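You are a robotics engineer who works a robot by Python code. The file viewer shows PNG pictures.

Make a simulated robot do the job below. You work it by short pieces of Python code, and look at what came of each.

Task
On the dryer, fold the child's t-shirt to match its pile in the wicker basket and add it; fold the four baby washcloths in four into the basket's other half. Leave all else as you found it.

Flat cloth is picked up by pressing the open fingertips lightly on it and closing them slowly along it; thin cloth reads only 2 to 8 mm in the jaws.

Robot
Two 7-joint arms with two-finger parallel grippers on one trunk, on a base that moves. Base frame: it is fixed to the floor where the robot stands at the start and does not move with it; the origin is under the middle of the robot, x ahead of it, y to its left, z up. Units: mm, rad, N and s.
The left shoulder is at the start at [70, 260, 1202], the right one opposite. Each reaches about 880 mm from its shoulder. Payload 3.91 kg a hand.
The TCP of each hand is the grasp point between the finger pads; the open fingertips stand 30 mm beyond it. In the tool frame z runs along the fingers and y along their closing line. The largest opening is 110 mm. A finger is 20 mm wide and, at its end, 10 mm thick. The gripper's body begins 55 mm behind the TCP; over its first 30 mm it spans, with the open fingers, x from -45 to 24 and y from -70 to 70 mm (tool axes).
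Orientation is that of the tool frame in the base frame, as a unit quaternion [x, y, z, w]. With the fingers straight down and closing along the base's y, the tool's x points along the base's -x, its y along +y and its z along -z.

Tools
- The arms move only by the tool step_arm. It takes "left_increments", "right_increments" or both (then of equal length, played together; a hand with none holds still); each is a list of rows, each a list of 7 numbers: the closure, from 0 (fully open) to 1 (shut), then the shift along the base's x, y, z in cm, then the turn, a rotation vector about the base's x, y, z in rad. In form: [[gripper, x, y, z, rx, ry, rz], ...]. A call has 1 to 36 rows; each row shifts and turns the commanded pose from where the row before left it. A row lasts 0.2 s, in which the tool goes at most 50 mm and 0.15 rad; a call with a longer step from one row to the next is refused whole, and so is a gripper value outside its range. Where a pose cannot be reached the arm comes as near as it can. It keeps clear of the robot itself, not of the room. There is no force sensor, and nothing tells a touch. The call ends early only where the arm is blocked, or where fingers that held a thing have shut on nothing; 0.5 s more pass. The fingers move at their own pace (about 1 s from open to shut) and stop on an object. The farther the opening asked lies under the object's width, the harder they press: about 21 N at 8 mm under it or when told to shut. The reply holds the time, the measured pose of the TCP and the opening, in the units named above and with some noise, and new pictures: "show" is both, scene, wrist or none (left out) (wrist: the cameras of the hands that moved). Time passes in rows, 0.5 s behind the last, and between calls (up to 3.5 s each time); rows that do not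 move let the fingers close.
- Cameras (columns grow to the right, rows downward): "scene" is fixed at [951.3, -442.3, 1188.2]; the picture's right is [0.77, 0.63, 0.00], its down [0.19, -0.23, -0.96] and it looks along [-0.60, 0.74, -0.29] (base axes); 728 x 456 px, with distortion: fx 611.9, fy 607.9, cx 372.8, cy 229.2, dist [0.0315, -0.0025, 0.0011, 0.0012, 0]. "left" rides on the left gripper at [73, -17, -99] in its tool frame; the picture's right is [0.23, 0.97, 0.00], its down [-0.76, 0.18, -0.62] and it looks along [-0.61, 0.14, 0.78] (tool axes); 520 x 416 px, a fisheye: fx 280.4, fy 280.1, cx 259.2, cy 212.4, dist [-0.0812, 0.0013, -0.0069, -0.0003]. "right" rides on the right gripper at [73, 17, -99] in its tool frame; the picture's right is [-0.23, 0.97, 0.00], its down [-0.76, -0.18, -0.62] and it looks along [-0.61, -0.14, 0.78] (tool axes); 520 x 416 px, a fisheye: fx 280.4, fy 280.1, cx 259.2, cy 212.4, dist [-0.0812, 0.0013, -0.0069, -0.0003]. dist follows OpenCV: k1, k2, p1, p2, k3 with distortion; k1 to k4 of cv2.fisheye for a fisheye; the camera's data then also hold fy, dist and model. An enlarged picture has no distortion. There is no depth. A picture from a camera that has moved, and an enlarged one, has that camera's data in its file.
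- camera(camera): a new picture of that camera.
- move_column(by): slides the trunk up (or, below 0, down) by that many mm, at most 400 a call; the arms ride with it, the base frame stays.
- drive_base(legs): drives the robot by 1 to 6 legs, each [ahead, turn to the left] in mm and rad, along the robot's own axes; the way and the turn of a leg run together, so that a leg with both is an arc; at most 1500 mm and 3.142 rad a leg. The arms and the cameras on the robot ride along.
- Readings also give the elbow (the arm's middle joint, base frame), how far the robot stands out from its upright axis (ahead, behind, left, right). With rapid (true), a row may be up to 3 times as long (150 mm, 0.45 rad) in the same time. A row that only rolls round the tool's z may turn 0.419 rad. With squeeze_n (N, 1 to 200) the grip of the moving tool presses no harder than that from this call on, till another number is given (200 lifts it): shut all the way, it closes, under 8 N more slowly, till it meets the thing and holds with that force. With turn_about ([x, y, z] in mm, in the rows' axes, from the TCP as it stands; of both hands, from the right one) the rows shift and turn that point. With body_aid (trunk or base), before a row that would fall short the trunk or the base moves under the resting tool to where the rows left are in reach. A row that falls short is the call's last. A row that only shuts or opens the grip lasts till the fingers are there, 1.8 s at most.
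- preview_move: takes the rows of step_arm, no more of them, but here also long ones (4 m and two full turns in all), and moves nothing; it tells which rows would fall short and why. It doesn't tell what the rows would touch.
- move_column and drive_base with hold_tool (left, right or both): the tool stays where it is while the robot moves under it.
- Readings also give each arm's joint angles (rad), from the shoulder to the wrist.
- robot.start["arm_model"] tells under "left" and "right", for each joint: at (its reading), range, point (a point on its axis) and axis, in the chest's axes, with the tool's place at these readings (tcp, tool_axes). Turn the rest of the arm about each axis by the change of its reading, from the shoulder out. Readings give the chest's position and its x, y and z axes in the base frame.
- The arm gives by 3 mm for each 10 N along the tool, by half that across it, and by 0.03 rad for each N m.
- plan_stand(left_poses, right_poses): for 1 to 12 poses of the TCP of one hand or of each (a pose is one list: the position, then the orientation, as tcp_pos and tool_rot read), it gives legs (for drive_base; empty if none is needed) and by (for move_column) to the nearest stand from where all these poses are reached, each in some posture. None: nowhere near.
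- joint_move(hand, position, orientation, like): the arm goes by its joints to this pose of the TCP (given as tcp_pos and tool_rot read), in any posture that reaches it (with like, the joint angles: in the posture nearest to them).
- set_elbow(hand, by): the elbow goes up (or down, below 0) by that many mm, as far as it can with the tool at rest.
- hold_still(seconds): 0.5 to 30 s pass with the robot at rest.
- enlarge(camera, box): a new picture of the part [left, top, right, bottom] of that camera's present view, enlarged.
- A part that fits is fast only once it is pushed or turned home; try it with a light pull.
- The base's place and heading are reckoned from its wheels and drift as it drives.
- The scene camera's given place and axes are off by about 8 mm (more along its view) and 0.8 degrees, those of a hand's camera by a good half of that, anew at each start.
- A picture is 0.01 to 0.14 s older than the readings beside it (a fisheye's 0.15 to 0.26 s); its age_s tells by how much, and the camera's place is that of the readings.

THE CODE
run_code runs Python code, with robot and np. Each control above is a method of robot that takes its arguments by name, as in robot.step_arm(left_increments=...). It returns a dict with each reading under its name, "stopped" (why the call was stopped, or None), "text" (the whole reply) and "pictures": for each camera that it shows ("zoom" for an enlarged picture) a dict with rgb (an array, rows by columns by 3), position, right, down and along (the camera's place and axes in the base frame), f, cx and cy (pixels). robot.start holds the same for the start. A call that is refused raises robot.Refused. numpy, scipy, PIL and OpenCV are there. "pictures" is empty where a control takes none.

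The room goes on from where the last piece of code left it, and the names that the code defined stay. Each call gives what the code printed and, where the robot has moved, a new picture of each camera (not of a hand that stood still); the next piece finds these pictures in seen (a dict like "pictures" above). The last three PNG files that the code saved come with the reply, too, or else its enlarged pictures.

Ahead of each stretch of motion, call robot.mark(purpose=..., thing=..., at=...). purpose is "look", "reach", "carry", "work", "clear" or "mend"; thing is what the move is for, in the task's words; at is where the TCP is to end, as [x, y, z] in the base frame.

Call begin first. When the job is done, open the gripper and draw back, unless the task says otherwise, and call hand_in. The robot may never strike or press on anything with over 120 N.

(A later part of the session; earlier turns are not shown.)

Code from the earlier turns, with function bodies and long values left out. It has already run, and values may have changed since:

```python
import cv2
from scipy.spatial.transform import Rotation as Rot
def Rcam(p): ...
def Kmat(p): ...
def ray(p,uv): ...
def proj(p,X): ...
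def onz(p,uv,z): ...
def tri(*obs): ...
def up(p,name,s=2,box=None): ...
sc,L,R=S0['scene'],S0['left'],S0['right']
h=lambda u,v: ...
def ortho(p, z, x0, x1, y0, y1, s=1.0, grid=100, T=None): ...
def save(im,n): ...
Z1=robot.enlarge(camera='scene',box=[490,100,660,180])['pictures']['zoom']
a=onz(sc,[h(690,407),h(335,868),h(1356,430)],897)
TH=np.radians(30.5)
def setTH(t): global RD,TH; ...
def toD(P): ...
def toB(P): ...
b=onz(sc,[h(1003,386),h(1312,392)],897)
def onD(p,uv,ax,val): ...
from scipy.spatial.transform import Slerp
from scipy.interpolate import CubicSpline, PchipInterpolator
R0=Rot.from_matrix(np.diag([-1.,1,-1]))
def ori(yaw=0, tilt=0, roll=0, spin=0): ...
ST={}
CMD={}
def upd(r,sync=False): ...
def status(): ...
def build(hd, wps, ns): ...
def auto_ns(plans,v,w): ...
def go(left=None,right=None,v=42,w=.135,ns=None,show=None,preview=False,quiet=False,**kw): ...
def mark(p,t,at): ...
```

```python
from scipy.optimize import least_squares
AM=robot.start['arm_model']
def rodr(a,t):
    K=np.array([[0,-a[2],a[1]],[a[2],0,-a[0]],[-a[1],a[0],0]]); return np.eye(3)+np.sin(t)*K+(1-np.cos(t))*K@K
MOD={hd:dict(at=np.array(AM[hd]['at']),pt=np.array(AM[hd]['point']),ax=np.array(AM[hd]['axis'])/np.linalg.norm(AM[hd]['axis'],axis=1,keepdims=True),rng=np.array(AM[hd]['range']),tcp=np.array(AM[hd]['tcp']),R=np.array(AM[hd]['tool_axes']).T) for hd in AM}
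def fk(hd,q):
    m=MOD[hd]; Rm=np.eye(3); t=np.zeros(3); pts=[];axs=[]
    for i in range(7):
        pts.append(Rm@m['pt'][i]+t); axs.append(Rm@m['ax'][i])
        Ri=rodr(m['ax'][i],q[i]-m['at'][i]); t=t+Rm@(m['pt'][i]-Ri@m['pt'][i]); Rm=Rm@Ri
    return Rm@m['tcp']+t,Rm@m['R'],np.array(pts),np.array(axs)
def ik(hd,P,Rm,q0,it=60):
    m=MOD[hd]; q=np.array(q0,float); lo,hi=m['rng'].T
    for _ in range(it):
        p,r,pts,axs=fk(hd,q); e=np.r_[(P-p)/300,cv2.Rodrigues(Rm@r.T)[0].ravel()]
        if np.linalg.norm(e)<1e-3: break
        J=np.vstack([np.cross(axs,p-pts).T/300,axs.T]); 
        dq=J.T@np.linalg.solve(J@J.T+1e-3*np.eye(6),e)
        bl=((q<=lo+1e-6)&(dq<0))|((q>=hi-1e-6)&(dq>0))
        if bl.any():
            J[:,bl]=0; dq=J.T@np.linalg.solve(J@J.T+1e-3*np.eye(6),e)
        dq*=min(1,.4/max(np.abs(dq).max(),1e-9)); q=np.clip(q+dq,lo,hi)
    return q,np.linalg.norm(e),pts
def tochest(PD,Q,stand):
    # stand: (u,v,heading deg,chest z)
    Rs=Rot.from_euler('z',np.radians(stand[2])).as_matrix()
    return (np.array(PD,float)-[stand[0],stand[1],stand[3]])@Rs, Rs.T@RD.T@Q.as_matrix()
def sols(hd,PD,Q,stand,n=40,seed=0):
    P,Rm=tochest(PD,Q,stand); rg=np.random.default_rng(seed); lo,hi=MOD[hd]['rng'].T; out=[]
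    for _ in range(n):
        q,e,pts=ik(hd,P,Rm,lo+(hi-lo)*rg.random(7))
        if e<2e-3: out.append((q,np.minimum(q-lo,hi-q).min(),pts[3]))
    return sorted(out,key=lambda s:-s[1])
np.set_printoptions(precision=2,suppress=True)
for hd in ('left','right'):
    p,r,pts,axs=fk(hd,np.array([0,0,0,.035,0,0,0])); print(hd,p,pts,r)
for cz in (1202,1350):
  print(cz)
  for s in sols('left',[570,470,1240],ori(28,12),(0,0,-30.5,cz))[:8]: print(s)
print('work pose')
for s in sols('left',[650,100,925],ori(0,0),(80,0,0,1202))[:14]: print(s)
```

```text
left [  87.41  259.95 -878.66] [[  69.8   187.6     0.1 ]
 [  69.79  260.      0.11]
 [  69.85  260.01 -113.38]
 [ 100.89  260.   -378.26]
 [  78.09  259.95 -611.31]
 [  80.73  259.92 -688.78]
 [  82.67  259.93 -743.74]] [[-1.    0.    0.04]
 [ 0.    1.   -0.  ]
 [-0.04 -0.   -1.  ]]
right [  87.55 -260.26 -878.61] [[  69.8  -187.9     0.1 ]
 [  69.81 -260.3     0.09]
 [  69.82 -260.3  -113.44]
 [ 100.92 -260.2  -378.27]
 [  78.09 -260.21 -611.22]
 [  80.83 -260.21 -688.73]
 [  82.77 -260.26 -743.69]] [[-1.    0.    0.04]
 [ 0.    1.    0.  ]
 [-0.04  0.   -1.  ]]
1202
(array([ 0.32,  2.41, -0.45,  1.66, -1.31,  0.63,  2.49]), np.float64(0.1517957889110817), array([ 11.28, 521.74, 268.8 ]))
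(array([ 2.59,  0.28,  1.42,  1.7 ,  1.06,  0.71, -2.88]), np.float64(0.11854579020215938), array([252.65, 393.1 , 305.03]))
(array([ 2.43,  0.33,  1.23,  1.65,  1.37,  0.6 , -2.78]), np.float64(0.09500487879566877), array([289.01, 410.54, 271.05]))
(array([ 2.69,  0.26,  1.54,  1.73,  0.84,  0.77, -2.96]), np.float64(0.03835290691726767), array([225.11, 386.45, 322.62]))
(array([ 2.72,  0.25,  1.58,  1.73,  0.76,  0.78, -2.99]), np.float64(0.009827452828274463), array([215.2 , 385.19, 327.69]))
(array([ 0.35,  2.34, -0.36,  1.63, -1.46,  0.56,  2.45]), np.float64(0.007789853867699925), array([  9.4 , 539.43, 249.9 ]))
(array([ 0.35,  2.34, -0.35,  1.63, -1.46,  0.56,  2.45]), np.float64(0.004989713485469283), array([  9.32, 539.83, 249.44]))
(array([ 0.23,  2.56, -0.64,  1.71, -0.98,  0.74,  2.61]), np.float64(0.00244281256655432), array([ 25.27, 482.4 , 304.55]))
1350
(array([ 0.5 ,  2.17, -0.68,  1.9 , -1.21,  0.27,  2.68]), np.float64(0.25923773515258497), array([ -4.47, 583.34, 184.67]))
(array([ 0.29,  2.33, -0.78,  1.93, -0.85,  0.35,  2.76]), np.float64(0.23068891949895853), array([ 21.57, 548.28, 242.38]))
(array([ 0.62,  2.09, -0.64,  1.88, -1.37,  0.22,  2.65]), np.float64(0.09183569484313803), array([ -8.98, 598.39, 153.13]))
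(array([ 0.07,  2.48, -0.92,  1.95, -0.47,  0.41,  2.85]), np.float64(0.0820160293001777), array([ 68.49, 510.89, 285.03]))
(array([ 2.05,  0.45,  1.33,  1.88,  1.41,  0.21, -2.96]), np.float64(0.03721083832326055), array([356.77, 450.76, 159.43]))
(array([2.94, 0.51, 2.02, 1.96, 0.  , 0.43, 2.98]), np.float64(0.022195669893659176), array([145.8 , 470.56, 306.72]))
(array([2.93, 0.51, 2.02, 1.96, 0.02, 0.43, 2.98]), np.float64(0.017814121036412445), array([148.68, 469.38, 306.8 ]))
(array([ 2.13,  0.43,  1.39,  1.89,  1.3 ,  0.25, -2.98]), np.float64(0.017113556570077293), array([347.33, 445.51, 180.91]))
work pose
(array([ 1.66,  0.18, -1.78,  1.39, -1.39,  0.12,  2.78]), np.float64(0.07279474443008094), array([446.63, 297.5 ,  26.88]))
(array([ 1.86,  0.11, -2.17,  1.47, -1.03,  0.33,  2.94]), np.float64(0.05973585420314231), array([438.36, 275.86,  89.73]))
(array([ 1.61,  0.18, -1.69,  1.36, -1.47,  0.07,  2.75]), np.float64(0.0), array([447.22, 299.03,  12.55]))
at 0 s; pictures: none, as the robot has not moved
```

```python
import time
def best(hd,PD,Q,stand,n=10):
    s=[x for x in sols(hd,PD,Q,stand,n=n) ]
    return s[0] if s else None
t0=time.time()
for cz in (1150,1250,1380):
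  for tilt in (0,20,40):
    print('cz',cz,'tilt',tilt)
    for u in (890,780,650,520,430):
        row=[]
        for v in (450,260,100,0,-100,-220):
            b=best('left',[u,v,925],ori(0,tilt,0,180),(80,0,0,cz),8)
            row.append('  -- ' if b is None else '%5.2f'%b[1])
        print('  ',u,' '.join(row))
print(time.time()-t0)
```

```text
cz 1150 tilt 0
   890   --    --    --    --    --    -- 
   780   --   0.09   --    --    --    -- 
   650  0.09  0.04  0.00  0.00   --    -- 
   520  0.34  0.33  0.24  0.27  0.07   -- 
   430  0.20  0.00  0.01  0.00  0.00   -- 
cz 1150 tilt 20
   890   --   0.32   --    --    --    -- 
   780  0.14  0.08  0.09  0.12   --    -- 
   650  0.25  0.02  0.08  0.17  0.11   -- 
   520  0.29  0.07  0.23  0.00  0.00   -- 
   430  0.04   --    --   0.00   --    -- 
cz 1150 tilt 40
   890  0.65  0.58  0.45  0.18   --    -- 
   780  0.65  0.33  0.07  0.31  0.12   -- 
   650  0.55  0.12  0.25  0.11  0.15   -- 
   520  0.13   --   0.02   --    --    -- 
   430   --    --    --    --    --    -- 
cz 1250 tilt 0
   890   --    --    --    --    --    -- 
   780   --   0.19   --    --    --    -- 
   650  0.09  0.03  0.07  0.21   --    -- 
   520  0.10  0.20  0.00  0.23  0.00   -- 
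   430  0.22  0.00  0.01  0.01  0.00   -- 
cz 1250 tilt 20
   890   --    --    --    --    --    -- 
   780  0.42  0.22  0.21  0.20   --    -- 
   650  0.20  0.15  0.14  0.20  0.10   -- 
   520  0.18  0.20  0.19  0.00  0.00   -- 
   430  0.13   --   0.05  0.01   --    -- 
cz 1250 tilt 40
   890  0.51  0.74  0.41   --    --    -- 
   780  0.55  0.63  0.53  0.41  0.14   -- 
   650  0.51  0.45  0.36  0.34  0.24   -- 
   520  0.28  0.08  0.14  0.06  0.09  0.00
   430  0.09   --   0.00   --    --    -- 
cz 1380 tilt 0
   890   --    --    --    --    --    -- 
   780   --   0.12   --    --    --    -- 
   650  0.08  0.09  0.10  0.14   --    -- 
   520  0.20  0.45  0.03  0.25  0.03   -- 
   430  0.38  0.02  0.00  0.00  0.00   -- 
cz 1380 tilt 20
   890   --    --    --    --    --    -- 
   780  0.56  0.52  0.42  0.12   --    -- 
   650  0.51  0.45  0.39  0.31  0.14   -- 
   520  0.64  0.48  0.31  0.11  0.24   -- 
   430  0.42  0.24  0.24  0.13  0.11   -- 
cz 1380 tilt 40
   890   --   0.00   --    --    --    -- 
   780  0.86  0.79  0.56  0.32   --    -- 
   650  0.88  0.77  0.72  0.53  0.23   -- 
   520  0.56  0.40  0.47  0.38  0.35  0.00
   430  0.40   --   0.28  0.18  0.10  0.00
17.447556972503662
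at 0 s; pictures: none, as the robot has not moved
```

```python
for tgt in ([560,460,1200],[580,480,1230]):
    r=go(left=[([620,200,1150],ori(0,30,0,-85)),(tgt,ori(38,62,0,-180))],preview=True)
    print([ (s[0],round(s[1],2),s[2].round()) for s in sols('left',tgt,ori(38,62,0,180),(0,0,-30.5,1202))[:3]])
```

```text
18 rows; left hand would fall short: row 9, 10, 11, 12, 13, 14, 15, 16, 17, 18 (row 9: joint 3, 5 at its end (1 is at the shoulder); short by 7.0 mm and 0.035 rad; another posture of the arm reaches the last pose; with body_aid the robot looks for a place from which the rows are in reach)
[(array([ 0.36,  2.51, -0.65,  2.46, -1.04, -0.61,  0.23]), np.float64(0.05), array([-12., 498., 284.])), (array([ 0.43,  2.43, -0.58,  2.46, -1.2 , -0.59,  0.25]), np.float64(0.05), array([-22., 521., 260.])), (array([ 0.49,  2.36, -0.54,  2.47, -1.31, -0.58,  0.26]), np.float64(0.05), array([-27., 537., 241.]))]
18 rows; left hand would fall short: row 9, 10, 11, 12, 13, 14, 15, 16, 17, 18 (row 9: joint 3, 5 at its end (1 is at the shoulder); short by 8.0 mm and 0.035 rad; another posture of the arm reaches the last pose; with body_aid the robot looks for a place from which the rows are in reach)
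[(array([ 0.58,  2.34, -0.52,  2.32, -1.3 , -0.5 ,  0.05]), np.float64(0.17), array([-47., 542., 226.])), (array([ 0.59,  2.34, -0.52,  2.32, -1.3 , -0.5 ,  0.05]), np.float64(0.16), array([-48., 542., 225.])), (array([ 2.13,  0.24,  1.12,  2.32,  1.35, -0.5 ,  0.03]), np.float64(0.12), array([370., 376., 202.]))]
at 0 s; pictures: scene
```

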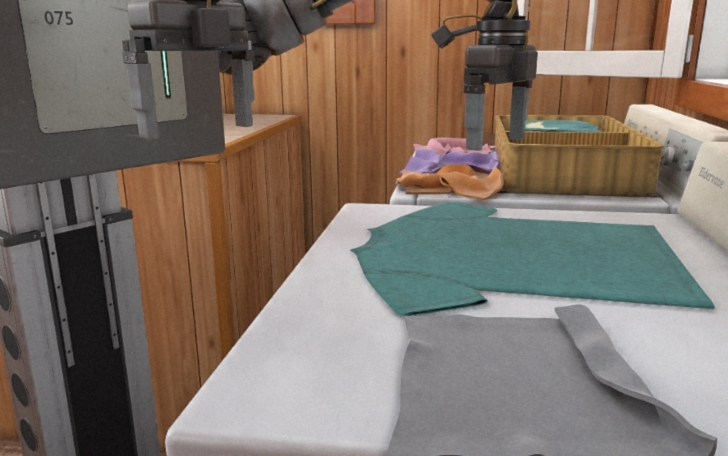

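```python
def ikn(hd,P,Rm,q0,it=25):
    # ik with a pull away from the limits in the null space
    m=MOD[hd]; q=np.array(q0,float); lo,hi=m['rng'].T
    for k in range(it):
        p,r,pts,axs=fk(hd,q); e=np.r_[(P-p)/300,cv2.Rodrigues(Rm@r.T)[0].ravel()]
        J=np.vstack([np.cross(axs,p-pts).T/300,axs.T]); Ji=J.T@np.linalg.inv(J@J.T+1e-3*np.eye(6))
        dq=Ji@e
        if k<6:
            g=np.maximum(0,.4-(q-lo))-np.maximum(0,.4-(hi-q)); dq=dq+(np.eye(7)-Ji@J)@g*.3
        elif np.linalg.norm(e)<1e-3: break
        dq*=min(1,.3/max(np.abs(dq).max(),1e-9)); q=np.clip(q+dq,lo,hi)
    q,e,pts=ik(hd,P,Rm,q,20)
    return q,e,pts
def simpath(hd,poses,stand,q0=None,n=8,verbose=True):
    q=np.array(ST[hd+'_joint angles'] if q0 is None else q0,float); lo,hi=MOD[hd]['rng'].T
    Rs=Rot.from_euler('z',np.radians(stand[2])).as_matrix(); out=[]
    for PD,Q in poses:
        p0,r0,_,_=fk(hd,q); P,Rm=tochest(PD,Q,stand); sl=Slerp([0,1],Rot.from_matrix([r0,Rm])); worst=0; mm=9
        for t in np.linspace(0,1,n+1)[1:]:
            q,e,pts=ikn(hd,p0+(P-p0)*t,sl(t).as_matrix(),q); worst=max(worst,e); mm=min(mm,np.minimum(q-lo,hi-q).min())
        el=Rs@pts[3]+[stand[0],stand[1],stand[3]]
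        out.append((q.copy(),worst,e,mm,el))
        if verbose: print('  ',hd,np.round(PD),'worst %.3f end %.3f margin %.2f'%(worst,e,mm),q,el.round())
    return out
for cz in (1202,1280,1350):
    print(cz)
    simpath('left',[([620,380,1150],ori(15,30,0,-100)),([600,470,1230],ori(40,62,0,-180))],(75,0,0,cz))
```

```text
1202
   left [ 620  380 1150] worst 0.000 end 0.000 margin 0.18 [ 2.49  0.8  -2.28  2.02 -1.2   0.03  1.19] [ 331.  514. 1413.]
   left [ 600  470 1230] worst 0.001 end 0.001 margin 0.00 [ 2.67  0.71 -2.48  2.22 -1.47 -0.44  0.38] [ 303.  493. 1457.]
1280
   left [ 620  380 1150] worst 0.000 end 0.000 margin 0.18 [ 2.3   0.85 -2.25  2.08 -1.16 -0.17  1.23] [ 359.  527. 1444.]
   left [ 600  470 1230] worst 0.001 end 0.001 margin 0.00 [ 2.49  0.68 -2.55  2.29 -1.47 -0.63  0.6 ] [ 351.  484. 1507.]
1350
   left [ 620  380 1150] worst 0.000 end 0.000 margin 0.19 [ 2.1   0.87 -2.22  2.09 -1.12 -0.34  1.21] [ 381.  534. 1466.]
   left [ 600  470 1230] worst 0.030 end 0.030 margin 0.00 [ 2.29  0.69 -2.57  2.27 -1.47 -0.79  0.69] [ 390.  486. 1531.]
at 0 s; pictures: none, as the robot has not moved
```

```python
robot.mark(purpose='reach',thing="child's t-shirt",at=[float(x) for x in toB([620,324,1185])])
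r=robot.drive_base(legs=[[0,float(TH+0.003)],[68,0]]); upd(r,True); status()
r=robot.move_column(by=100); upd(r,True); status()
print(r['text'])
```

```text
left D [ 605.25  334.96 1085.1 ] err [0. 0. 0.] rot err 0.000 w 110.0 elb [ 409.  473. 1357.] q [2.12, 0.65, -2.0, 1.64, -1.46, 0.42, 2.5]
right D [ 452.26  -38.46 1129.7 ] err [0. 0. 0.] rot err 0.000 w 110.0 elb [ 465. -283. 1401.] q [2.12, 0.16, -1.52, 2.06, -1.41, 0.54, -2.76]
base D [67.77  2.56] head 1.0 chest z 1201.9 t 3.1 stopped None
left D [ 605.2   335.46 1184.5 ] err [0. 0. 0.] rot err 0.000 w 110.0 elb [ 408.  474. 1456.] q [2.12, 0.65, -2.0, 1.64, -1.46, 0.42, 2.5]
right D [ 452.58  -38.3  1228.7 ] err [0. 0. 0.] rot err 0.000 w 110.0 elb [ 464. -282. 1501.] q [2.12, 0.16, -1.52, 2.06, -1.41, 0.54, -2.76]
base D [67.41  2.54] head 1.1 chest z 1301.0 t 5.0 stopped None
clock: 5.0
left_tcp_pos: [351.2, 596.2, 1184.5]
left_tool_rot: [-0.271, 0.962, 0.0, -0.001]
left_width: 110.0
left_joint angles: [2.119, 0.648, -2.0, 1.644, -1.463, 0.422, 2.496]
left_elbow: [111.0, 615.0, 1456.0]
right_tcp_pos: [409.4, 196.7, 1228.7]
right_tool_rot: [-0.272, 0.962, 0.0, -0.001]
right_width: 110.0
right_joint angles: [2.122, 0.164, -1.525, 2.065, -1.412, 0.541, -2.756]
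right_elbow: [543.0, -8.0, 1501.0]
trunk travel left (down, up): [-812.0, 128.0]
robot x, y, heading: [56.8, 36.4, 0.551]
stands out: [600.0, 280.0, 550.0, 360.0]
chest position: [57.5, 35.7, 1301.0]
chest axes: [[0.8522, 0.5233, -0.0005], [-0.5233, 0.8522, -0.0003], [0.0002, 0.0005, 1.0]]
at 5 s; pictures: scene, right, left
```

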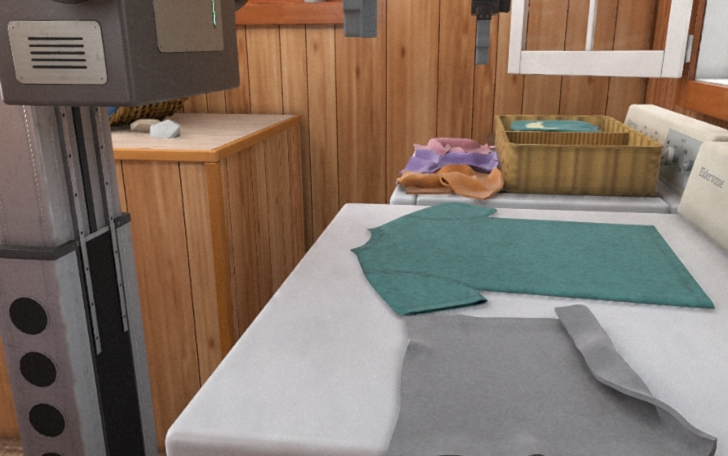

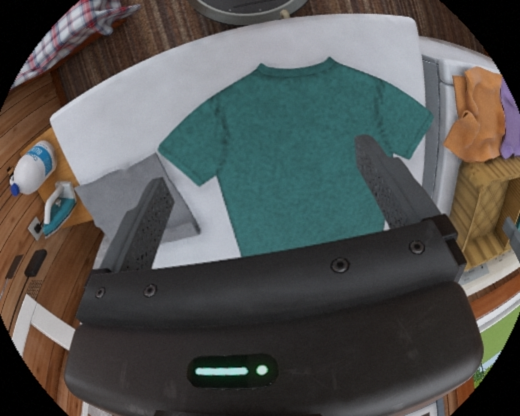

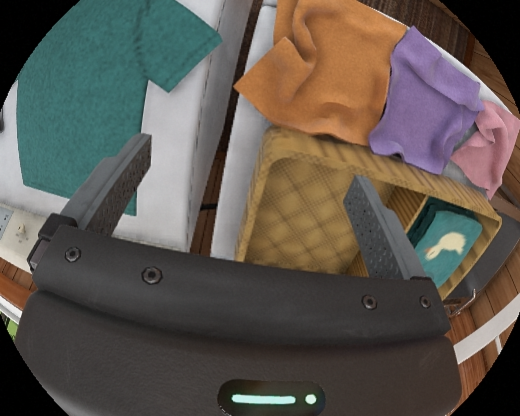

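```python
S1={k:v for k,v in seen.items()}
ZP=robot.enlarge(camera='left',box=[385,175,515,305])['pictures']['zoom']
ZW=robot.enlarge(camera='left',box=[225,0,520,215])['pictures']['zoom']
ZS=robot.enlarge(camera='right',box=[140,30,450,270])['pictures']['zoom']
print({a:(b if a!='rgb' else b.shape) for a,b in ZP.items()})
```

```text
{'position': array([ 298. ,  544.2, 1284. ]), 'right': array([-0.7 ,  0.71, -0.  ]), 'down': array([0.56, 0.55, 0.62]), 'along': array([ 0.44,  0.44, -0.78]), 'f': 404.3, 'cx': -199.6, 'cy': 176.3, 'age_s': 0.187, 'rgb': (520, 520, 3)}
at 5 s; pictures: 017_zoom.png, 018_zoom.png, 019_zoom.png
```

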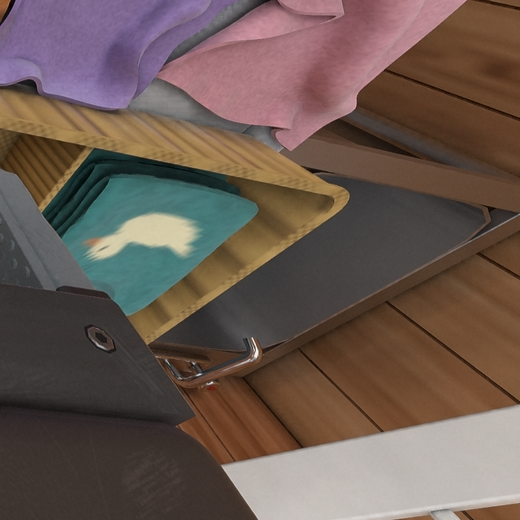

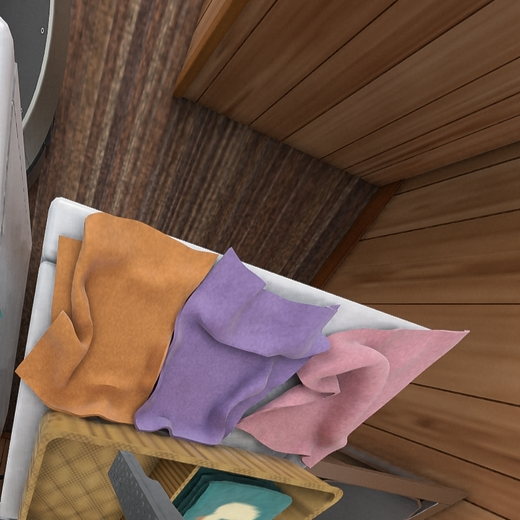

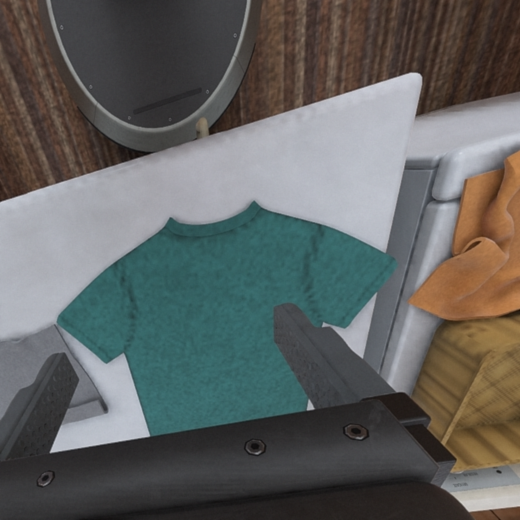

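```python
save(ortho(S1['right'],897,300,1000,-600,500,1,T=toB),'a.png')
save(ortho(S1['left'],897,350,1050,-250,1050,.9,T=toB),'b.png')
print('rim far-front',toD(tri((sc,h(992,232)),(ZP,(345,192)))[0]),tri((sc,h(992,232)),(ZP,(345,192)))[1])
print('duck tail',toD(tri((Z1,(160,160)),(ZP,(196,240)))[0]),tri((Z1,(160,160)),(ZP,(196,240)))[1])
print('duck beak',toD(tri((Z1,(293,175)),(ZP,(88,258)))[0]),tri((Z1,(293,175)),(ZP,(88,258)))[1])
save(ortho(ZP,975,620,1000,520,920,2,grid=50,T=toB),'c.png')
```

```text
rim far-front [663.07 900.46 986.1 ] [9.8, 9.8]
duck tail [752.13 828.62 975.  ] [0.4, 0.4]
duck beak [814.98 736.12 975.7 ] [6.1, 6.1]
at 5 s; pictures: a.png, b.png, c.png
```

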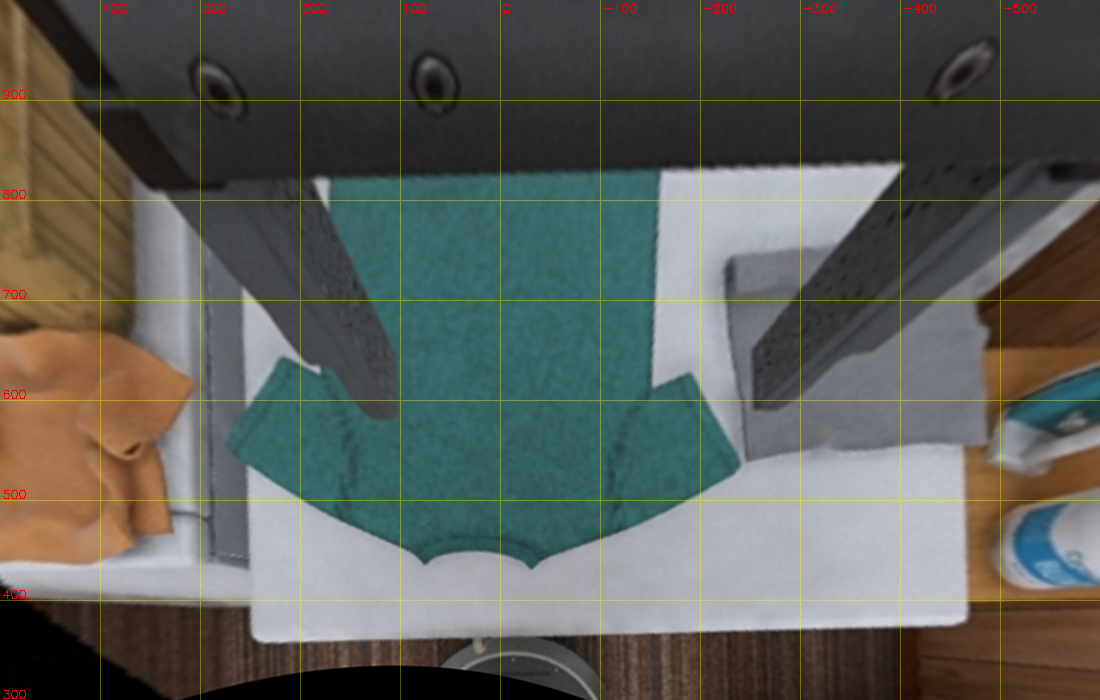

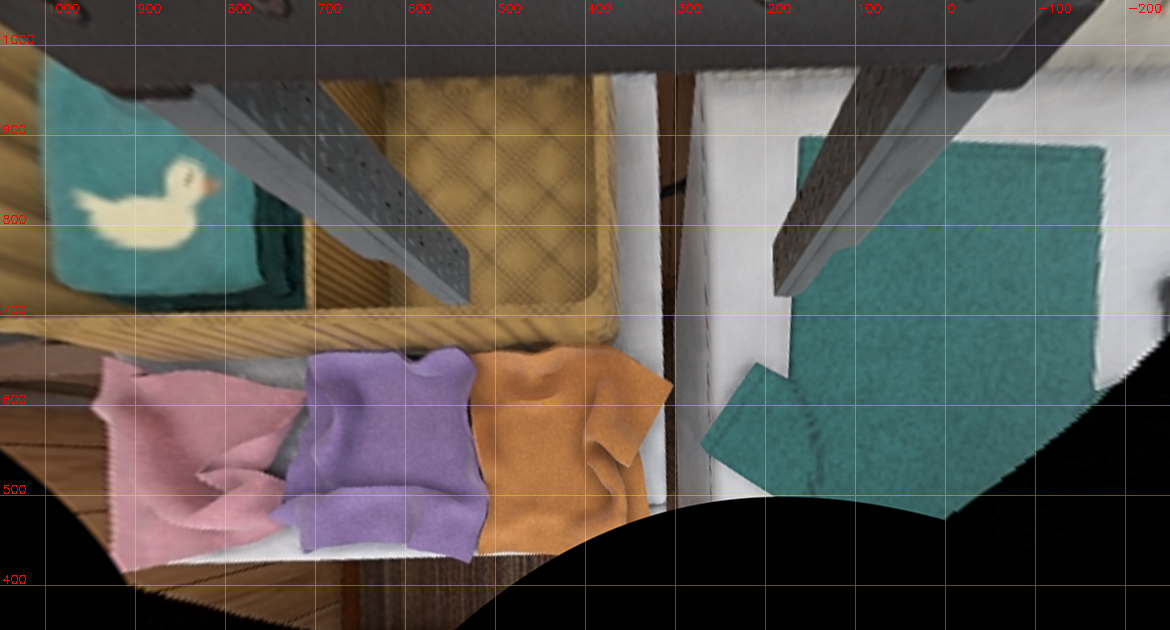

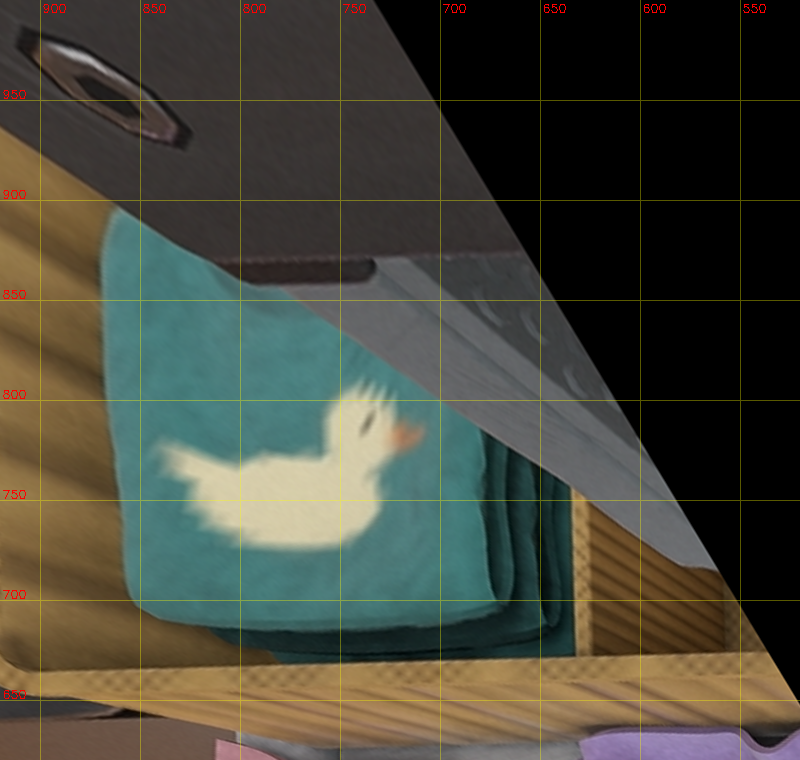

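```python
def plane(p,a,b):
    d=ray(p,[a,b]); n=np.cross(d[0],d[1]); return n/np.linalg.norm(n),p['position']
n,o=plane(ZP,(222,465),(520,405))
for uv in [(508,74),(683,77)]:
    d=ray(sc,uv)[0]; t=n@(o-sc['position'])/(n@d); print('sash',toD(sc['position']+t*d))
Z4=robot.enlarge(camera='scene',box=[490,100,620,150])['pictures']['zoom']
save(ortho(Z4,975,620,1020,520,920,2,grid=50,T=toB),'a.png'); save(Z4['rgb'],'b.png')
ZQ=robot.enlarge(camera='left',box=[400,190,495,285])['pictures']['zoom']
save(ZQ['rgb'],'c.png')
```

```text
sash [ 720.8  1291.87 1084.75]
sash [1165.65  971.31 1093.19]
at 5 s; pictures: a.png, b.png, c.png
```

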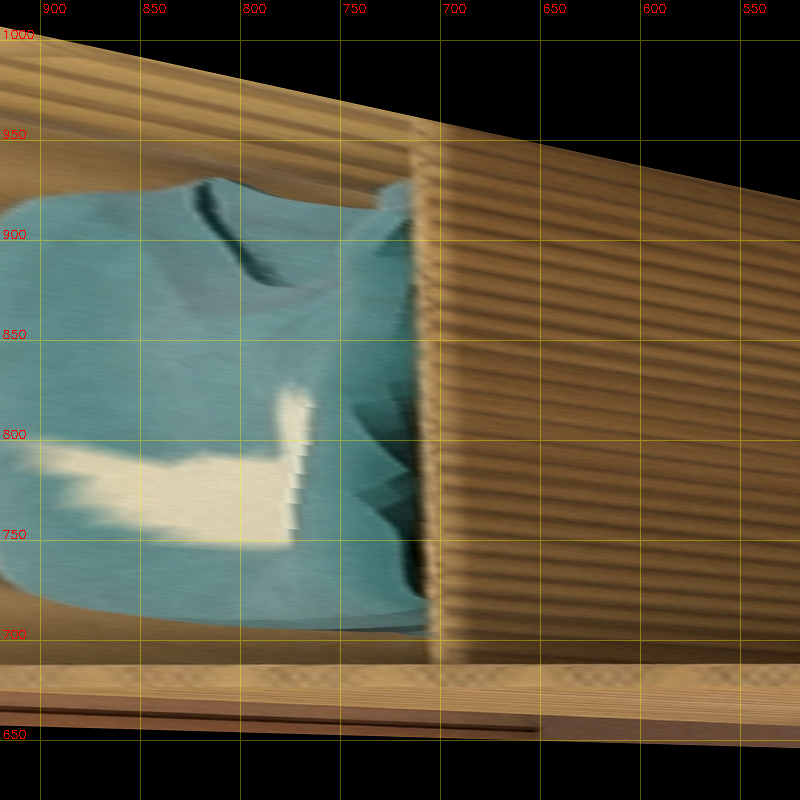

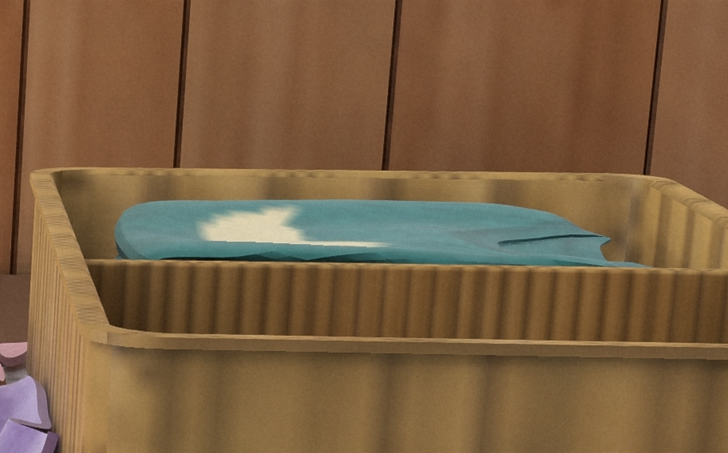

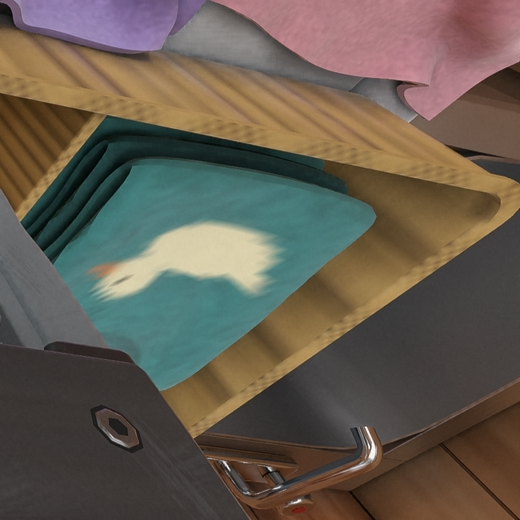

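```python
C0=np.array([433.5,21.]); SA=np.radians(-3.5); es=np.array([np.cos(SA),np.sin(SA)]); et=np.array([-np.sin(SA),np.cos(SA)])
def sh(s,t,z): return np.r_[C0+s*es+t*et,z]
ZT=897.
def tipoff(Q): return 30*toD(Q.apply([0,0,1]))
def tcp_for(tip,Q):
    # TCP so that the middle of the fingertips' lowest edge is at tip
    x=toD(Q.apply([1,0,0])); return np.array(tip,float)-tipoff(Q)+x*np.clip(x[2]*20,-1,1)*8
def rotD(ax,deg): return Rot.from_rotvec(toB(np.array(ax,float)/np.linalg.norm(ax))*np.radians(deg))
def caps(hd,q,stand):
    p,r,pts,_=fk(hd,q); Rs=Rot.from_euler('z',np.radians(stand[2])).as_matrix(); o=np.array([stand[0],stand[1],stand[3]])
    S=[]
    for a,b,rad in((pts[1],pts[3],60),(pts[3],pts[4],50),(pts[4],pts[5],45),(pts[5],p-r[:,2]*110,45)):
        for t in np.linspace(0,1,6): S.append(np.r_[a+(b-a)*t,rad])
    for y in(-35,35): S.append(np.r_[p+r@[-10,y,-85],40])
    S.append(np.r_[p+r@[73,0,-105],28]); S.append(np.r_[p+r@[0,0,-25],22]); S.append(np.r_[p+r@[0,0,15],15])
    S=np.array(S); S[:,:3]=S[:,:3]@Rs.T+o; return S
def clear(A,B): return (np.linalg.norm(A[:,None,:3]-B[None,:,:3],axis=2)-A[:,None,3]-B[None,:,3]).min()
def foldpath(side,s,tin,tf,Q0,phi,n=4,hk=.8,zend=12):
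    r=tin-tf; out=[]
    for k in range(n+1):
        a=np.pi*k/n; Q=rotD(np.r_[es,0],side*phi*k/n)*Q0
        out.append((tcp_for(sh(s,side*(tf+r*np.cos(a)),ZT+hk*r*np.sin(a)+zend*k/n),Q),Q))
    return out
QN={'left':np.array([1.7,.5,-1.9,1.5,-1.1,0.,0.]),'right':np.array([1.7,.5,-1.9,1.5,-1.1,0.,0.])}
def ev(hd,path,stand):
    P,Rm=tochest(*path[0],stand); q,e,_=ikn(hd,P,Rm,QN[hd],40)
    for _ in range(3): q,e,_=ikn(hd,P,Rm,q)
    if e>3e-3: return None
    o=simpath(hd,path,stand,q0=q,n=1,verbose=False)
    if max(x[1] for x in o)>3e-3: return None
    return min(x[3] for x in o),[x[0] for x in o]
t0=time.time(); RES={}
for head in (0,-25,25):
  for cz in (1200,1300):
    stand=(67,2,head,cz)
    for side in (1,-1):
      for role,(s,tin) in (('hem',(415,133)),('slv',(128,188))):
        for hd in ('left','right'):
            L_=[]
            for tilt in (10,25,40):
              for yaw in (-20,0,20):
                for phi in (25,50):
                    e=ev(hd,foldpath(side,s,tin,95,ori(yaw,tilt,0,180),phi,n=2),stand)
                    if e: L_.append((tilt,yaw,phi,e[0],e[1]))
            RES[head,cz,side,role,hd]=L_
            print(head,cz,side,role,hd,[(a,b,c,round(float(d),2)) for a,b,c,d,_ in L_ if d>.08][:7])
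print(time.time()-t0)
```

```text
0 1200 1 hem left [(40, -20, 25, 0.19)]
0 1200 1 hem right []
0 1200 1 slv left []
0 1200 1 slv right []
0 1200 -1 hem left []
0 1200 -1 hem right [(40, 20, 25, 0.22)]
0 1200 -1 slv left []
0 1200 -1 slv right []
0 1300 1 hem left [(40, -20, 25, 0.11)]
0 1300 1 hem right []
0 1300 1 slv left []
0 1300 1 slv right []
0 1300 -1 hem left []
0 1300 -1 hem right [(40, 20, 25, 0.14)]
0 1300 -1 slv left []
0 1300 -1 slv right []
-25 1200 1 hem left [(10, -20, 25, 0.09), (25, -20, 25, 0.26), (25, 0, 25, 0.17), (40, -20, 25, 0.35), (40, -20, 50, 0.1), (40, 0, 25, 0.18)]
-25 1200 1 hem right []
-25 1200 1 slv left [(10, -20, 25, 0.11), (10, 0, 25, 0.1), (10, 20, 25, 0.11)]
-25 1200 1 slv right []
-25 1200 -1 hem left [(25, -20, 25, 0.47), (25, -20, 50, 0.47), (25, 0, 25, 0.39), (25, 0, 50, 0.39), (40, -20, 25, 0.47), (40, -20, 50, 0.47), (40, 0, 25, 0.41)]
-25 1200 -1 hem right []
-25 1200 -1 slv left [(10, -20, 25, 0.16), (10, -20, 50, 0.21), (10, 0, 25, 0.16), (10, 0, 50, 0.19), (10, 20, 25, 0.15), (10, 20, 50, 0.14)]
-25 1200 -1 slv right []
-25 1300 1 hem left [(25, -20, 25, 0.36), (25, 0, 25, 0.25), (25, 20, 25, 0.15), (40, -20, 25, 0.4), (40, -20, 50, 0.19), (40, 0, 25, 0.28), (40, 0, 50, 0.09)]
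-25 1300 1 hem right []
-25 1300 1 slv left [(10, -20, 25, 0.19), (10, 0, 25, 0.19), (10, 20, 25, 0.18), (25, 20, 25, 0.08)]
-25 1300 1 slv right []
-25 1300 -1 hem left [(25, -20, 25, 0.42), (25, -20, 50, 0.42), (25, 0, 25, 0.39), (25, 0, 50, 0.39), (40, -20, 25, 0.41), (40, -20, 50, 0.42), (40, 0, 25, 0.41)]
-25 1300 -1 hem right []
-25 1300 -1 slv left [(10, -20, 25, 0.31), (10, -20, 50, 0.32), (10, 0, 25, 0.3), (10, 0, 50, 0.32), (10, 20, 25, 0.29), (10, 20, 50, 0.33), (25, -20, 25, 0.2)]
-25 1300 -1 slv right []
25 1200 1 hem left []
25 1200 1 hem right [(25, 0, 25, 0.4), (25, 0, 50, 0.4), (25, 20, 25, 0.45), (25, 20, 50, 0.45), (40, -20, 25, 0.26), (40, -20, 50, 0.26), (40, 0, 25, 0.44)]
25 1200 1 slv left []
25 1200 1 slv right [(10, -20, 25, 0.16), (10, -20, 50, 0.1), (10, 0, 25, 0.15), (10, 0, 50, 0.15), (10, 20, 25, 0.15), (10, 20, 50, 0.16)]
25 1200 -1 hem left []
25 1200 -1 hem right [(10, 20, 25, 0.09), (25, 0, 25, 0.16), (25, 20, 25, 0.25), (40, 0, 25, 0.18), (40, 20, 25, 0.34), (40, 20, 50, 0.09)]
25 1200 -1 slv left []
25 1200 -1 slv right []
25 1300 1 hem left []
25 1300 1 hem right [(25, 0, 25, 0.38), (25, 0, 50, 0.38), (25, 20, 25, 0.4), (25, 20, 50, 0.4), (40, 0, 25, 0.4), (40, 0, 50, 0.39), (40, 20, 25, 0.4)]
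25 1300 1 slv left []
25 1300 1 slv right [(10, -20, 25, 0.29), (10, -20, 50, 0.29), (10, 0, 25, 0.3), (10, 0, 50, 0.34), (10, 20, 25, 0.3), (10, 20, 50, 0.36), (25, -20, 25, 0.14)]
25 1300 -1 hem left []
25 1300 -1 hem right [(25, -20, 25, 0.14), (25, 0, 25, 0.24), (25, 20, 25, 0.35), (40, -20, 25, 0.11), (40, 0, 25, 0.27), (40, 20, 25, 0.4), (40, 20, 50, 0.18)]
25 1300 -1 slv left []
25 1300 -1 slv right [(10, -20, 25, 0.19), (10, 0, 25, 0.19), (10, 20, 25, 0.19)]
20.710800647735596
at 5 s; pictures: none, as the robot has not moved
```

```python
import copy
for hd in MOD: MOD[hd]['rng0']=MOD[hd]['rng'].copy()
t0=time.time(); RES={}
def search(stand,side,role,hd):
    s,tin={'hem':(410,133),'slv':(128,190)}[role]; L_=[]
    sg=1 if hd=='left' else -1
    for tilt in ((20,30,40) if role=='hem' else (0,20,40,55)):
        for yaw in ((0,20,40) if role=='hem' else ((0,) if tilt==0 else (0,30,60,90))):
            for phi in (0,25,50):
                e=ev(hd,foldpath(side,s,tin,95,ori(-sg*yaw,tilt,0,180),phi,n=2),stand)
                if e and e[0]>.07: L_.append((tilt,-sg*yaw,phi,e[0],e[1]))
    return L_
for hd in MOD: MOD[hd]['rng'][6]=[-9,9]
for head in (0,8,16):
  for cz in (1220,1320):
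    stand=(67,2,head,cz)
    for hh,hs in (('left','right'),('right','left')):
        A=search(stand,1,'hem',hh); Bs=search(stand,1,'slv',hs) if A else []
        print(head,cz,'hem',hh,[(a,b,c,round(float(d),2)) for a,b,c,d,_ in A])
        print('         slv',hs,[(a,b,c,round(float(d),2)) for a,b,c,d,_ in Bs])
        if A and Bs:
            cl=[min(clear(caps(hh,qa,stand),caps(hs,qb,stand)) for qa,qb in zip(a[4],b[4])) for a in A for b in Bs]; print('         clear',np.round(np.percentile(cl,[0,50,100])))
for hd in MOD: MOD[hd]['rng']=MOD[hd]['rng0'].copy()
print(time.time()-t0)
```

```text
0 1220 hem left [(30, 0, 0, 0.23), (30, -20, 0, 0.35), (30, -40, 0, 0.39), (40, 0, 0, 0.35), (40, -20, 0, 0.46), (40, -20, 25, 0.2), (40, -40, 0, 0.46), (40, -40, 25, 0.27)]
         slv right [(40, 30, 0, 0.09), (40, 30, 25, 0.09), (40, 30, 50, 0.09), (40, 60, 0, 0.28), (40, 60, 25, 0.28), (40, 60, 50, 0.28), (40, 90, 0, 0.31), (40, 90, 25, 0.31), (40, 90, 50, 0.31), (55, 60, 0, 0.38), (55, 60, 25, 0.38), (55, 60, 50, 0.38), (55, 90, 0, 0.44), (55, 90, 25, 0.44), (55, 90, 50, 0.44)]
         clear [ 30.  75. 116.]
0 1220 hem right []
         slv left []
0 1320 hem left [(30, -20, 0, 0.25), (30, -40, 0, 0.25), (40, 0, 0, 0.29), (40, -20, 0, 0.4), (40, -20, 25, 0.1), (40, -40, 0, 0.4), (40, -40, 25, 0.17)]
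         slv right [(40, 30, 0, 0.12), (40, 30, 25, 0.12), (40, 30, 50, 0.12), (40, 60, 0, 0.26), (40, 60, 25, 0.26), (40, 60, 50, 0.26), (40, 90, 0, 0.27), (40, 90, 25, 0.27), (40, 90, 50, 0.27), (55, 60, 0, 0.35), (55, 60, 25, 0.35), (55, 60, 50, 0.35), (55, 90, 0, 0.37), (55, 90, 25, 0.37), (55, 90, 50, 0.37)]
         clear [ 32.  75. 111.]
0 1320 hem right []
         slv left []
8 1220 hem left [(40, 0, 0, 0.08), (40, -20, 0, 0.23), (40, -40, 0, 0.26)]
         slv right [(20, 30, 0, 0.12), (20, 30, 25, 0.12), (20, 30, 50, 0.12), (20, 60, 0, 0.24), (20, 60, 25, 0.24), (20, 60, 50, 0.24), (20, 90, 0, 0.26), (20, 90, 25, 0.26), (20, 90, 50, 0.26), (40, 30, 0, 0.18), (40, 30, 25, 0.18), (40, 30, 50, 0.18), (40, 60, 0, 0.34), (40, 60, 25, 0.36), (40, 60, 50, 0.38), (40, 90, 0, 0.49), (40, 90, 25, 0.49), (40, 90, 50, 0.49), (55, 30, 25, 0.07), (55, 60, 0, 0.29), (55, 60, 25, 0.35), (55, 60, 50, 0.39), (55, 90, 0, 0.53), (55, 90, 25, 0.59), (55, 90, 50, 0.61)]
         clear [-29.  38.  88.]
8 1220 hem right [(40, 20, 0, 0.21), (40, 20, 25, 0.21), (40, 20, 50, 0.21), (40, 40, 0, 0.31), (40, 40, 25, 0.31), (40, 40, 50, 0.31)]
         slv left [(0, 0, 0, 0.2), (20, 0, 0, 0.2), (20, -30, 0, 0.36), (20, -60, 0, 0.45), (20, -60, 25, 0.11), (20, -90, 0, 0.44), (20, -90, 25, 0.14), (40, -30, 0, 0.31), (40, -30, 25, 0.08), (40, -60, 0, 0.45), (40, -60, 25, 0.34), (40, -90, 0, 0.49), (40, -90, 25, 0.38), (55, -30, 0, 0.21), (55, -30, 25, 0.08), (55, -60, 0, 0.39), (55, -60, 25, 0.37), (55, -60, 50, 0.17), (55, -90, 0, 0.51), (55, -90, 25, 0.51), (55, -90, 50, 0.24)]
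         clear [ 20. 104. 161.]
8 1320 hem left []
         slv right []
8 1320 hem right []
         slv left []
16 1220 hem left []
         slv right []
16 1220 hem right [(30, 0, 0, 0.12), (30, 0, 25, 0.12), (30, 0, 50, 0.12), (30, 20, 0, 0.35), (30, 20, 25, 0.35), (30, 20, 50, 0.35), (30, 40, 0, 0.41), (30, 40, 25, 0.41), (30, 40, 50, 0.41), (40, 0, 0, 0.28), (40, 0, 25, 0.28), (40, 0, 50, 0.28), (40, 20, 0, 0.45), (40, 20, 25, 0.46), (40, 20, 50, 0.46), (40, 40, 0, 0.45), (40, 40, 25, 0.46), (40, 40, 50, 0.46)]
         slv left [(20, 0, 0, 0.08), (20, -30, 0, 0.22), (20, -60, 0, 0.28), (20, -90, 0, 0.26), (40, -30, 0, 0.35), (40, -60, 0, 0.52), (40, -60, 25, 0.2), (40, -90, 0, 0.47), (40, -90, 25, 0.2), (55, -30, 0, 0.33), (55, -30, 25, 0.08), (55, -60, 0, 0.53), (55, -60, 25, 0.39), (55, -90, 0, 0.5), (55, -90, 25, 0.38)]
         clear [ 24. 112. 173.]
16 1320 hem left []
         slv right []
16 1320 hem right [(30, 20, 0, 0.19), (30, 20, 25, 0.19), (30, 20, 50, 0.19), (30, 40, 0, 0.31), (30, 40, 25, 0.31), (30, 40, 50, 0.31), (40, 0, 0, 0.15), (40, 0, 25, 0.15), (40, 0, 50, 0.15), (40, 20, 0, 0.39), (40, 20, 25, 0.39), (40, 20, 50, 0.39), (40, 40, 0, 0.39), (40, 40, 25, 0.4), (40, 40, 50, 0.4)]
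         slv left [(20, 0, 0, 0.07), (20, -30, 0, 0.2), (20, -60, 0, 0.25), (20, -90, 0, 0.23), (40, -30, 0, 0.37), (40, -60, 0, 0.46), (40, -60, 25, 0.18), (40, -90, 0, 0.4), (40, -90, 25, 0.16), (55, 0, 0, 0.19), (55, 0, 25, 0.19), (55, -30, 0, 0.43), (55, -30, 25, 0.25), (55, -60, 0, 0.49), (55, -60, 25, 0.38), (55, -90, 0, 0.4), (55, -90, 25, 0.32)]
         clear [ 27. 120. 173.]
14.428713083267212
at 5 s; pictures: none, as the robot has not moved
```

```python
stand=(67,2,18,1301)
QH=ori(38,30,0,180); QS=ori(-80,50,0,180)
ph=foldpath(1,434,148,95,QH,55,n=6); ps=foldpath(1,143,212,95,QS,45,n=6)
def upz(pq,dz): return (pq[0]+[0,0,dz],pq[1])
wr=[([640,110,1130],ori(25,15,0,-90)),upz(ph[0],70)]
wl=[([540,400,1150],ori(-10,15,0,-70)),([560,310,1100],ori(-45,32,0,-130)),upz(ps[0],70)]
a=simpath('right',wr+ph,stand); b=simpath('left',wl+ps,stand)
print([round(clear(caps('right',x[0],stand),caps('left',y[0],stand))) for x,y in zip(a[1:],b[2:])])
```

```text
right [ 640  110 1130] worst 0.000 end 0.000 margin 0.26 [ 2.05  0.14 -2.05  1.66 -1.08  0.18 -1.75] [ 548. -143. 1462.]
   right [869. 137. 997.] worst 0.000 end 0.000 margin 0.33 [ 1.51 -0.07 -2.11  0.36 -0.75  0.32 -1.19] [ 553.  -58. 1262.]
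   right [869. 137. 927.] worst 0.009 end 0.009 margin 0.00 [ 1.34 -0.16 -2.57  0.16 -0.42  0.57 -0.82] [ 537.  -49. 1205.]
   right [869. 125. 949.] worst 0.001 end 0.000 margin 0.15 [ 1.45  0.1  -2.09  0.62 -0.49  0.21 -1.07] [ 573. -118. 1239.]
   right [867. 102. 964.] worst 0.000 end 0.000 margin 0.49 [ 1.45  0.29 -2.    0.87 -0.36  0.13 -1.07] [ 587. -187. 1244.]
   right [865.  71. 970.] worst 0.000 end 0.000 margin 0.57 [ 1.4   0.44 -1.94  0.99 -0.2   0.14 -1.09] [ 586. -244. 1231.]
   right [863.  41. 963.] worst 0.000 end 0.000 margin 0.63 [ 1.31  0.53 -1.88  1.02 -0.03  0.21 -1.11] [ 576. -282. 1205.]
   right [862.  19. 945.] worst 0.000 end 0.000 margin 0.69 [ 1.18  0.56 -1.81  0.94  0.15  0.33 -1.11] [ 561. -297. 1167.]
   right [862.   9. 922.] worst 0.000 end 0.000 margin 0.70 [ 1.03  0.5  -1.68  0.73  0.31  0.52 -1.08] [ 543. -279. 1119.]
   left [ 540  400 1150] worst 0.000 end 0.000 margin 0.21 [ 2.15  0.55 -2.18  1.83 -0.98  0.23  1.13] [ 274.  528. 1472.]
   left [ 560  310 1100] worst 0.000 end 0.000 margin 0.39 [ 1.99  0.58 -2.17  1.9  -0.57  0.1  -0.45] [ 289.  544. 1418.]
   left [586. 241. 992.] worst 0.000 end 0.000 margin 0.37 [ 1.61  0.44 -2.2   1.47 -0.18  0.56 -1.96] [ 345.  513. 1297.]
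   left [586. 241. 922.] worst 0.000 end 0.000 margin 0.38 [ 1.45  0.4  -2.17  1.33 -0.18  0.57 -2.07] [ 350.  499. 1242.]
   left [585. 222. 973.] worst 0.000 end 0.000 margin 0.40 [ 1.61  0.39 -2.17  1.5  -0.31  0.42 -1.99] [ 359.  495. 1297.]
   left [ 582.  176. 1011.] worst 0.000 end 0.000 margin 0.40 [ 1.73  0.28 -2.14  1.61 -0.42  0.28 -1.86] [ 379.  461. 1342.]
   left [ 578.  114. 1027.] worst 0.000 end 0.000 margin 0.43 [ 1.79  0.11 -2.11  1.64 -0.54  0.19 -1.7 ] [ 404.  399. 1369.]
   left [ 574.   51. 1017.] worst 0.000 end 0.000 margin 0.30 [ 1.79 -0.1  -2.06  1.56 -0.69  0.13 -1.61] [ 423.  324. 1367.]
   left [572.   5. 985.] worst 0.000 end 0.000 margin 0.14 [ 1.64 -0.26 -1.91  1.37 -0.98  0.02 -1.69] [ 432.  262. 1315.]
   left [570. -15. 939.] worst 0.000 end 0.000 margin 0.00 [ 1.5  -0.4  -1.9   1.15 -1.14 -0.08 -1.79] [ 426.  208. 1269.]
[193, 192, 190, 182, 172, 161, 134, 98]
at 5 s; pictures: none, as the robot has not moved
```

```python
for stand in ((67,2,15,1230),(67,2,18,1230),(67,2,15,1180)):
    print(stand)
    QH=ori(38,33,0,180); QS=ori(-80,50,0,180)
    ph=foldpath(1,434,148,95,QH,55,n=2); ps=foldpath(1,143,212,95,QS,35,n=2)
    a=simpath('right',[([640,110,1080],ori(25,15,0,-90)),upz(ph[0],70)]+ph,stand); b=simpath('left',[([540,400,1090],ori(-10,15,0,-70)),([560,310,1060],ori(-45,32,0,-130)),upz(ps[0],70)]+ps,stand)
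    print([round(clear(caps('right',x[0],stand),caps('left',y[0],stand))) for x,y in zip(a[1:],b[2:])])
```

```text
(67, 2, 15, 1230)
   right [ 640  110 1080] worst 0.000 end 0.000 margin 0.26 [ 2.08  0.07 -2.03  1.59 -1.08  0.24 -1.79] [ 529. -144. 1402.]
   right [868. 136. 997.] worst 0.000 end 0.000 margin 0.32 [ 1.62 -0.08 -2.    0.44 -0.82  0.27 -1.22] [ 549.  -77. 1235.]
   right [868. 136. 927.] worst 0.000 end 0.000 margin 0.28 [ 1.51 -0.13 -2.23  0.38 -0.63  0.36 -1.07] [ 541.  -66. 1188.]
   right [864.  71. 969.] worst 0.000 end 0.000 margin 0.39 [ 1.48  0.43 -1.83  1.08 -0.31  0.08 -1.11] [ 578. -265. 1190.]
   right [860.   9. 921.] worst 0.000 end 0.000 margin 0.75 [ 1.13  0.55 -1.63  0.97  0.2   0.38 -1.13] [ 541. -318. 1082.]
   left [ 540  400 1090] worst 0.000 end 0.000 margin 0.20 [ 2.2   0.63 -2.18  1.88 -1.02  0.23  1.14] [ 276.  536. 1404.]
   left [ 560  310 1060] worst 0.000 end 0.000 margin 0.39 [ 2.07  0.66 -2.17  1.95 -0.62  0.12 -0.41] [ 286.  551. 1364.]
   left [586. 241. 992.] worst 0.000 end 0.000 margin 0.38 [ 1.76  0.56 -2.19  1.63 -0.22  0.55 -1.88] [ 341.  530. 1276.]
   left [586. 241. 922.] worst 0.000 end 0.000 margin 0.39 [ 1.61  0.53 -2.17  1.53 -0.21  0.52 -1.99] [ 351.  524. 1225.]
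   left [ 578.  116. 1026.] worst 0.000 end 0.000 margin 0.40 [ 1.91  0.24 -2.08  1.75 -0.5   0.26 -1.62] [ 395.  426. 1341.]
   left [571. -10. 940.] worst 0.000 end 0.000 margin 0.17 [ 1.79 -0.23 -2.04  1.49 -0.79  0.11 -1.51] [ 441.  253. 1294.]
[192, 192, 173, 140]
(67, 2, 18, 1230)
   right [ 640  110 1080] worst 0.000 end 0.000 margin 0.26 [ 2.09  0.14 -2.05  1.66 -1.08  0.22 -1.75] [ 541. -144. 1406.]
   right [868. 136. 997.] worst 0.000 end 0.000 margin 0.42 [ 1.65  0.07 -1.96  0.68 -0.82  0.15 -1.15] [ 574. -105. 1248.]
   right [868. 136. 927.] worst 0.000 end 0.000 margin 0.44 [ 1.52  0.04 -2.    0.58 -0.72  0.14 -1.18] [ 569.  -93. 1200.]
   right [864.  71. 969.] worst 0.000 end 0.000 margin 0.53 [ 1.45  0.53 -1.76  1.16 -0.35  0.03 -1.15] [ 587. -275. 1184.]
   right [860.   9. 921.] worst 0.000 end 0.000 margin 0.83 [ 1.09  0.64 -1.57  1.05  0.17  0.35 -1.17] [ 547. -328. 1081.]
   left [ 540  400 1090] worst 0.000 end 0.000 margin 0.20 [ 2.18  0.55 -2.18  1.82 -0.99  0.25  1.13] [ 271.  527. 1407.]
   left [ 560  310 1060] worst 0.000 end 0.000 margin 0.39 [ 2.06  0.58 -2.17  1.9  -0.58  0.15 -0.42] [ 280.  541. 1369.]
   left [586. 241. 992.] worst 0.000 end 0.000 margin 0.38 [ 1.76  0.48 -2.19  1.56 -0.2   0.58 -1.87] [ 335.  521. 1277.]
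   left [586. 241. 922.] worst 0.000 end 0.000 margin 0.39 [ 1.6   0.45 -2.17  1.47 -0.21  0.56 -1.98] [ 344.  515. 1224.]
   left [ 578.  116. 1026.] worst 0.000 end 0.000 margin 0.40 [ 1.91  0.17 -2.08  1.69 -0.48  0.3  -1.64] [ 385.  418. 1342.]
   left [571. -10. 940.] worst 0.000 end 0.000 margin 0.11 [ 1.77 -0.29 -2.02  1.42 -0.82  0.13 -1.56] [ 428.  251. 1287.]
[192, 192, 173, 146]
(67, 2, 15, 1180)
   right [ 640  110 1080] worst 0.000 end 0.000 margin 0.26 [ 2.18  0.07 -2.04  1.56 -1.08  0.36 -1.81] [ 510. -146. 1385.]
   right [868. 136. 997.] worst 0.000 end 0.000 margin 0.32 [ 1.71 -0.08 -2.04  0.48 -0.87  0.33 -1.18] [ 548.  -80. 1218.]
   right [868. 136. 927.] worst 0.000 end 0.000 margin 0.32 [ 1.6  -0.08 -2.09  0.47 -0.75  0.29 -1.15] [ 549.  -78. 1175.]
   right [864.  71. 969.] worst 0.000 end 0.000 margin 0.43 [ 1.54  0.45 -1.75  1.13 -0.43  0.07 -1.11] [ 579. -274. 1164.]
   right [860.   9. 921.] worst 0.000 end 0.000 margin 0.83 [ 1.19  0.62 -1.57  1.11  0.08  0.31 -1.15] [ 544. -340. 1057.]
   left [ 540  400 1090] worst 0.000 end 0.000 margin 0.20 [ 2.3   0.61 -2.18  1.84 -1.06  0.34  1.13] [ 262.  526. 1383.]
   left [ 560  310 1060] worst 0.000 end 0.000 margin 0.39 [ 2.18  0.66 -2.17  1.95 -0.65  0.23 -0.36] [ 272.  544. 1347.]
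   left [586. 241. 992.] worst 0.000 end 0.000 margin 0.38 [ 1.87  0.57 -2.18  1.66 -0.24  0.59 -1.81] [ 331.  532. 1260.]
   left [586. 241. 922.] worst 0.000 end 0.000 margin 0.39 [ 1.71  0.56 -2.17  1.6  -0.23  0.54 -1.92] [ 343.  530. 1211.]
   left [ 578.  116. 1026.] worst 0.000 end 0.000 margin 0.40 [ 2.02  0.25 -2.07  1.75 -0.5   0.34 -1.56] [ 381.  424. 1328.]
   left [571. -10. 940.] worst 0.000 end 0.000 margin 0.18 [ 1.92 -0.23 -2.03  1.53 -0.77  0.2  -1.44] [ 430.  253. 1290.]
[192, 192, 173, 147]
at 5 s; pictures: none, as the robot has not moved
```

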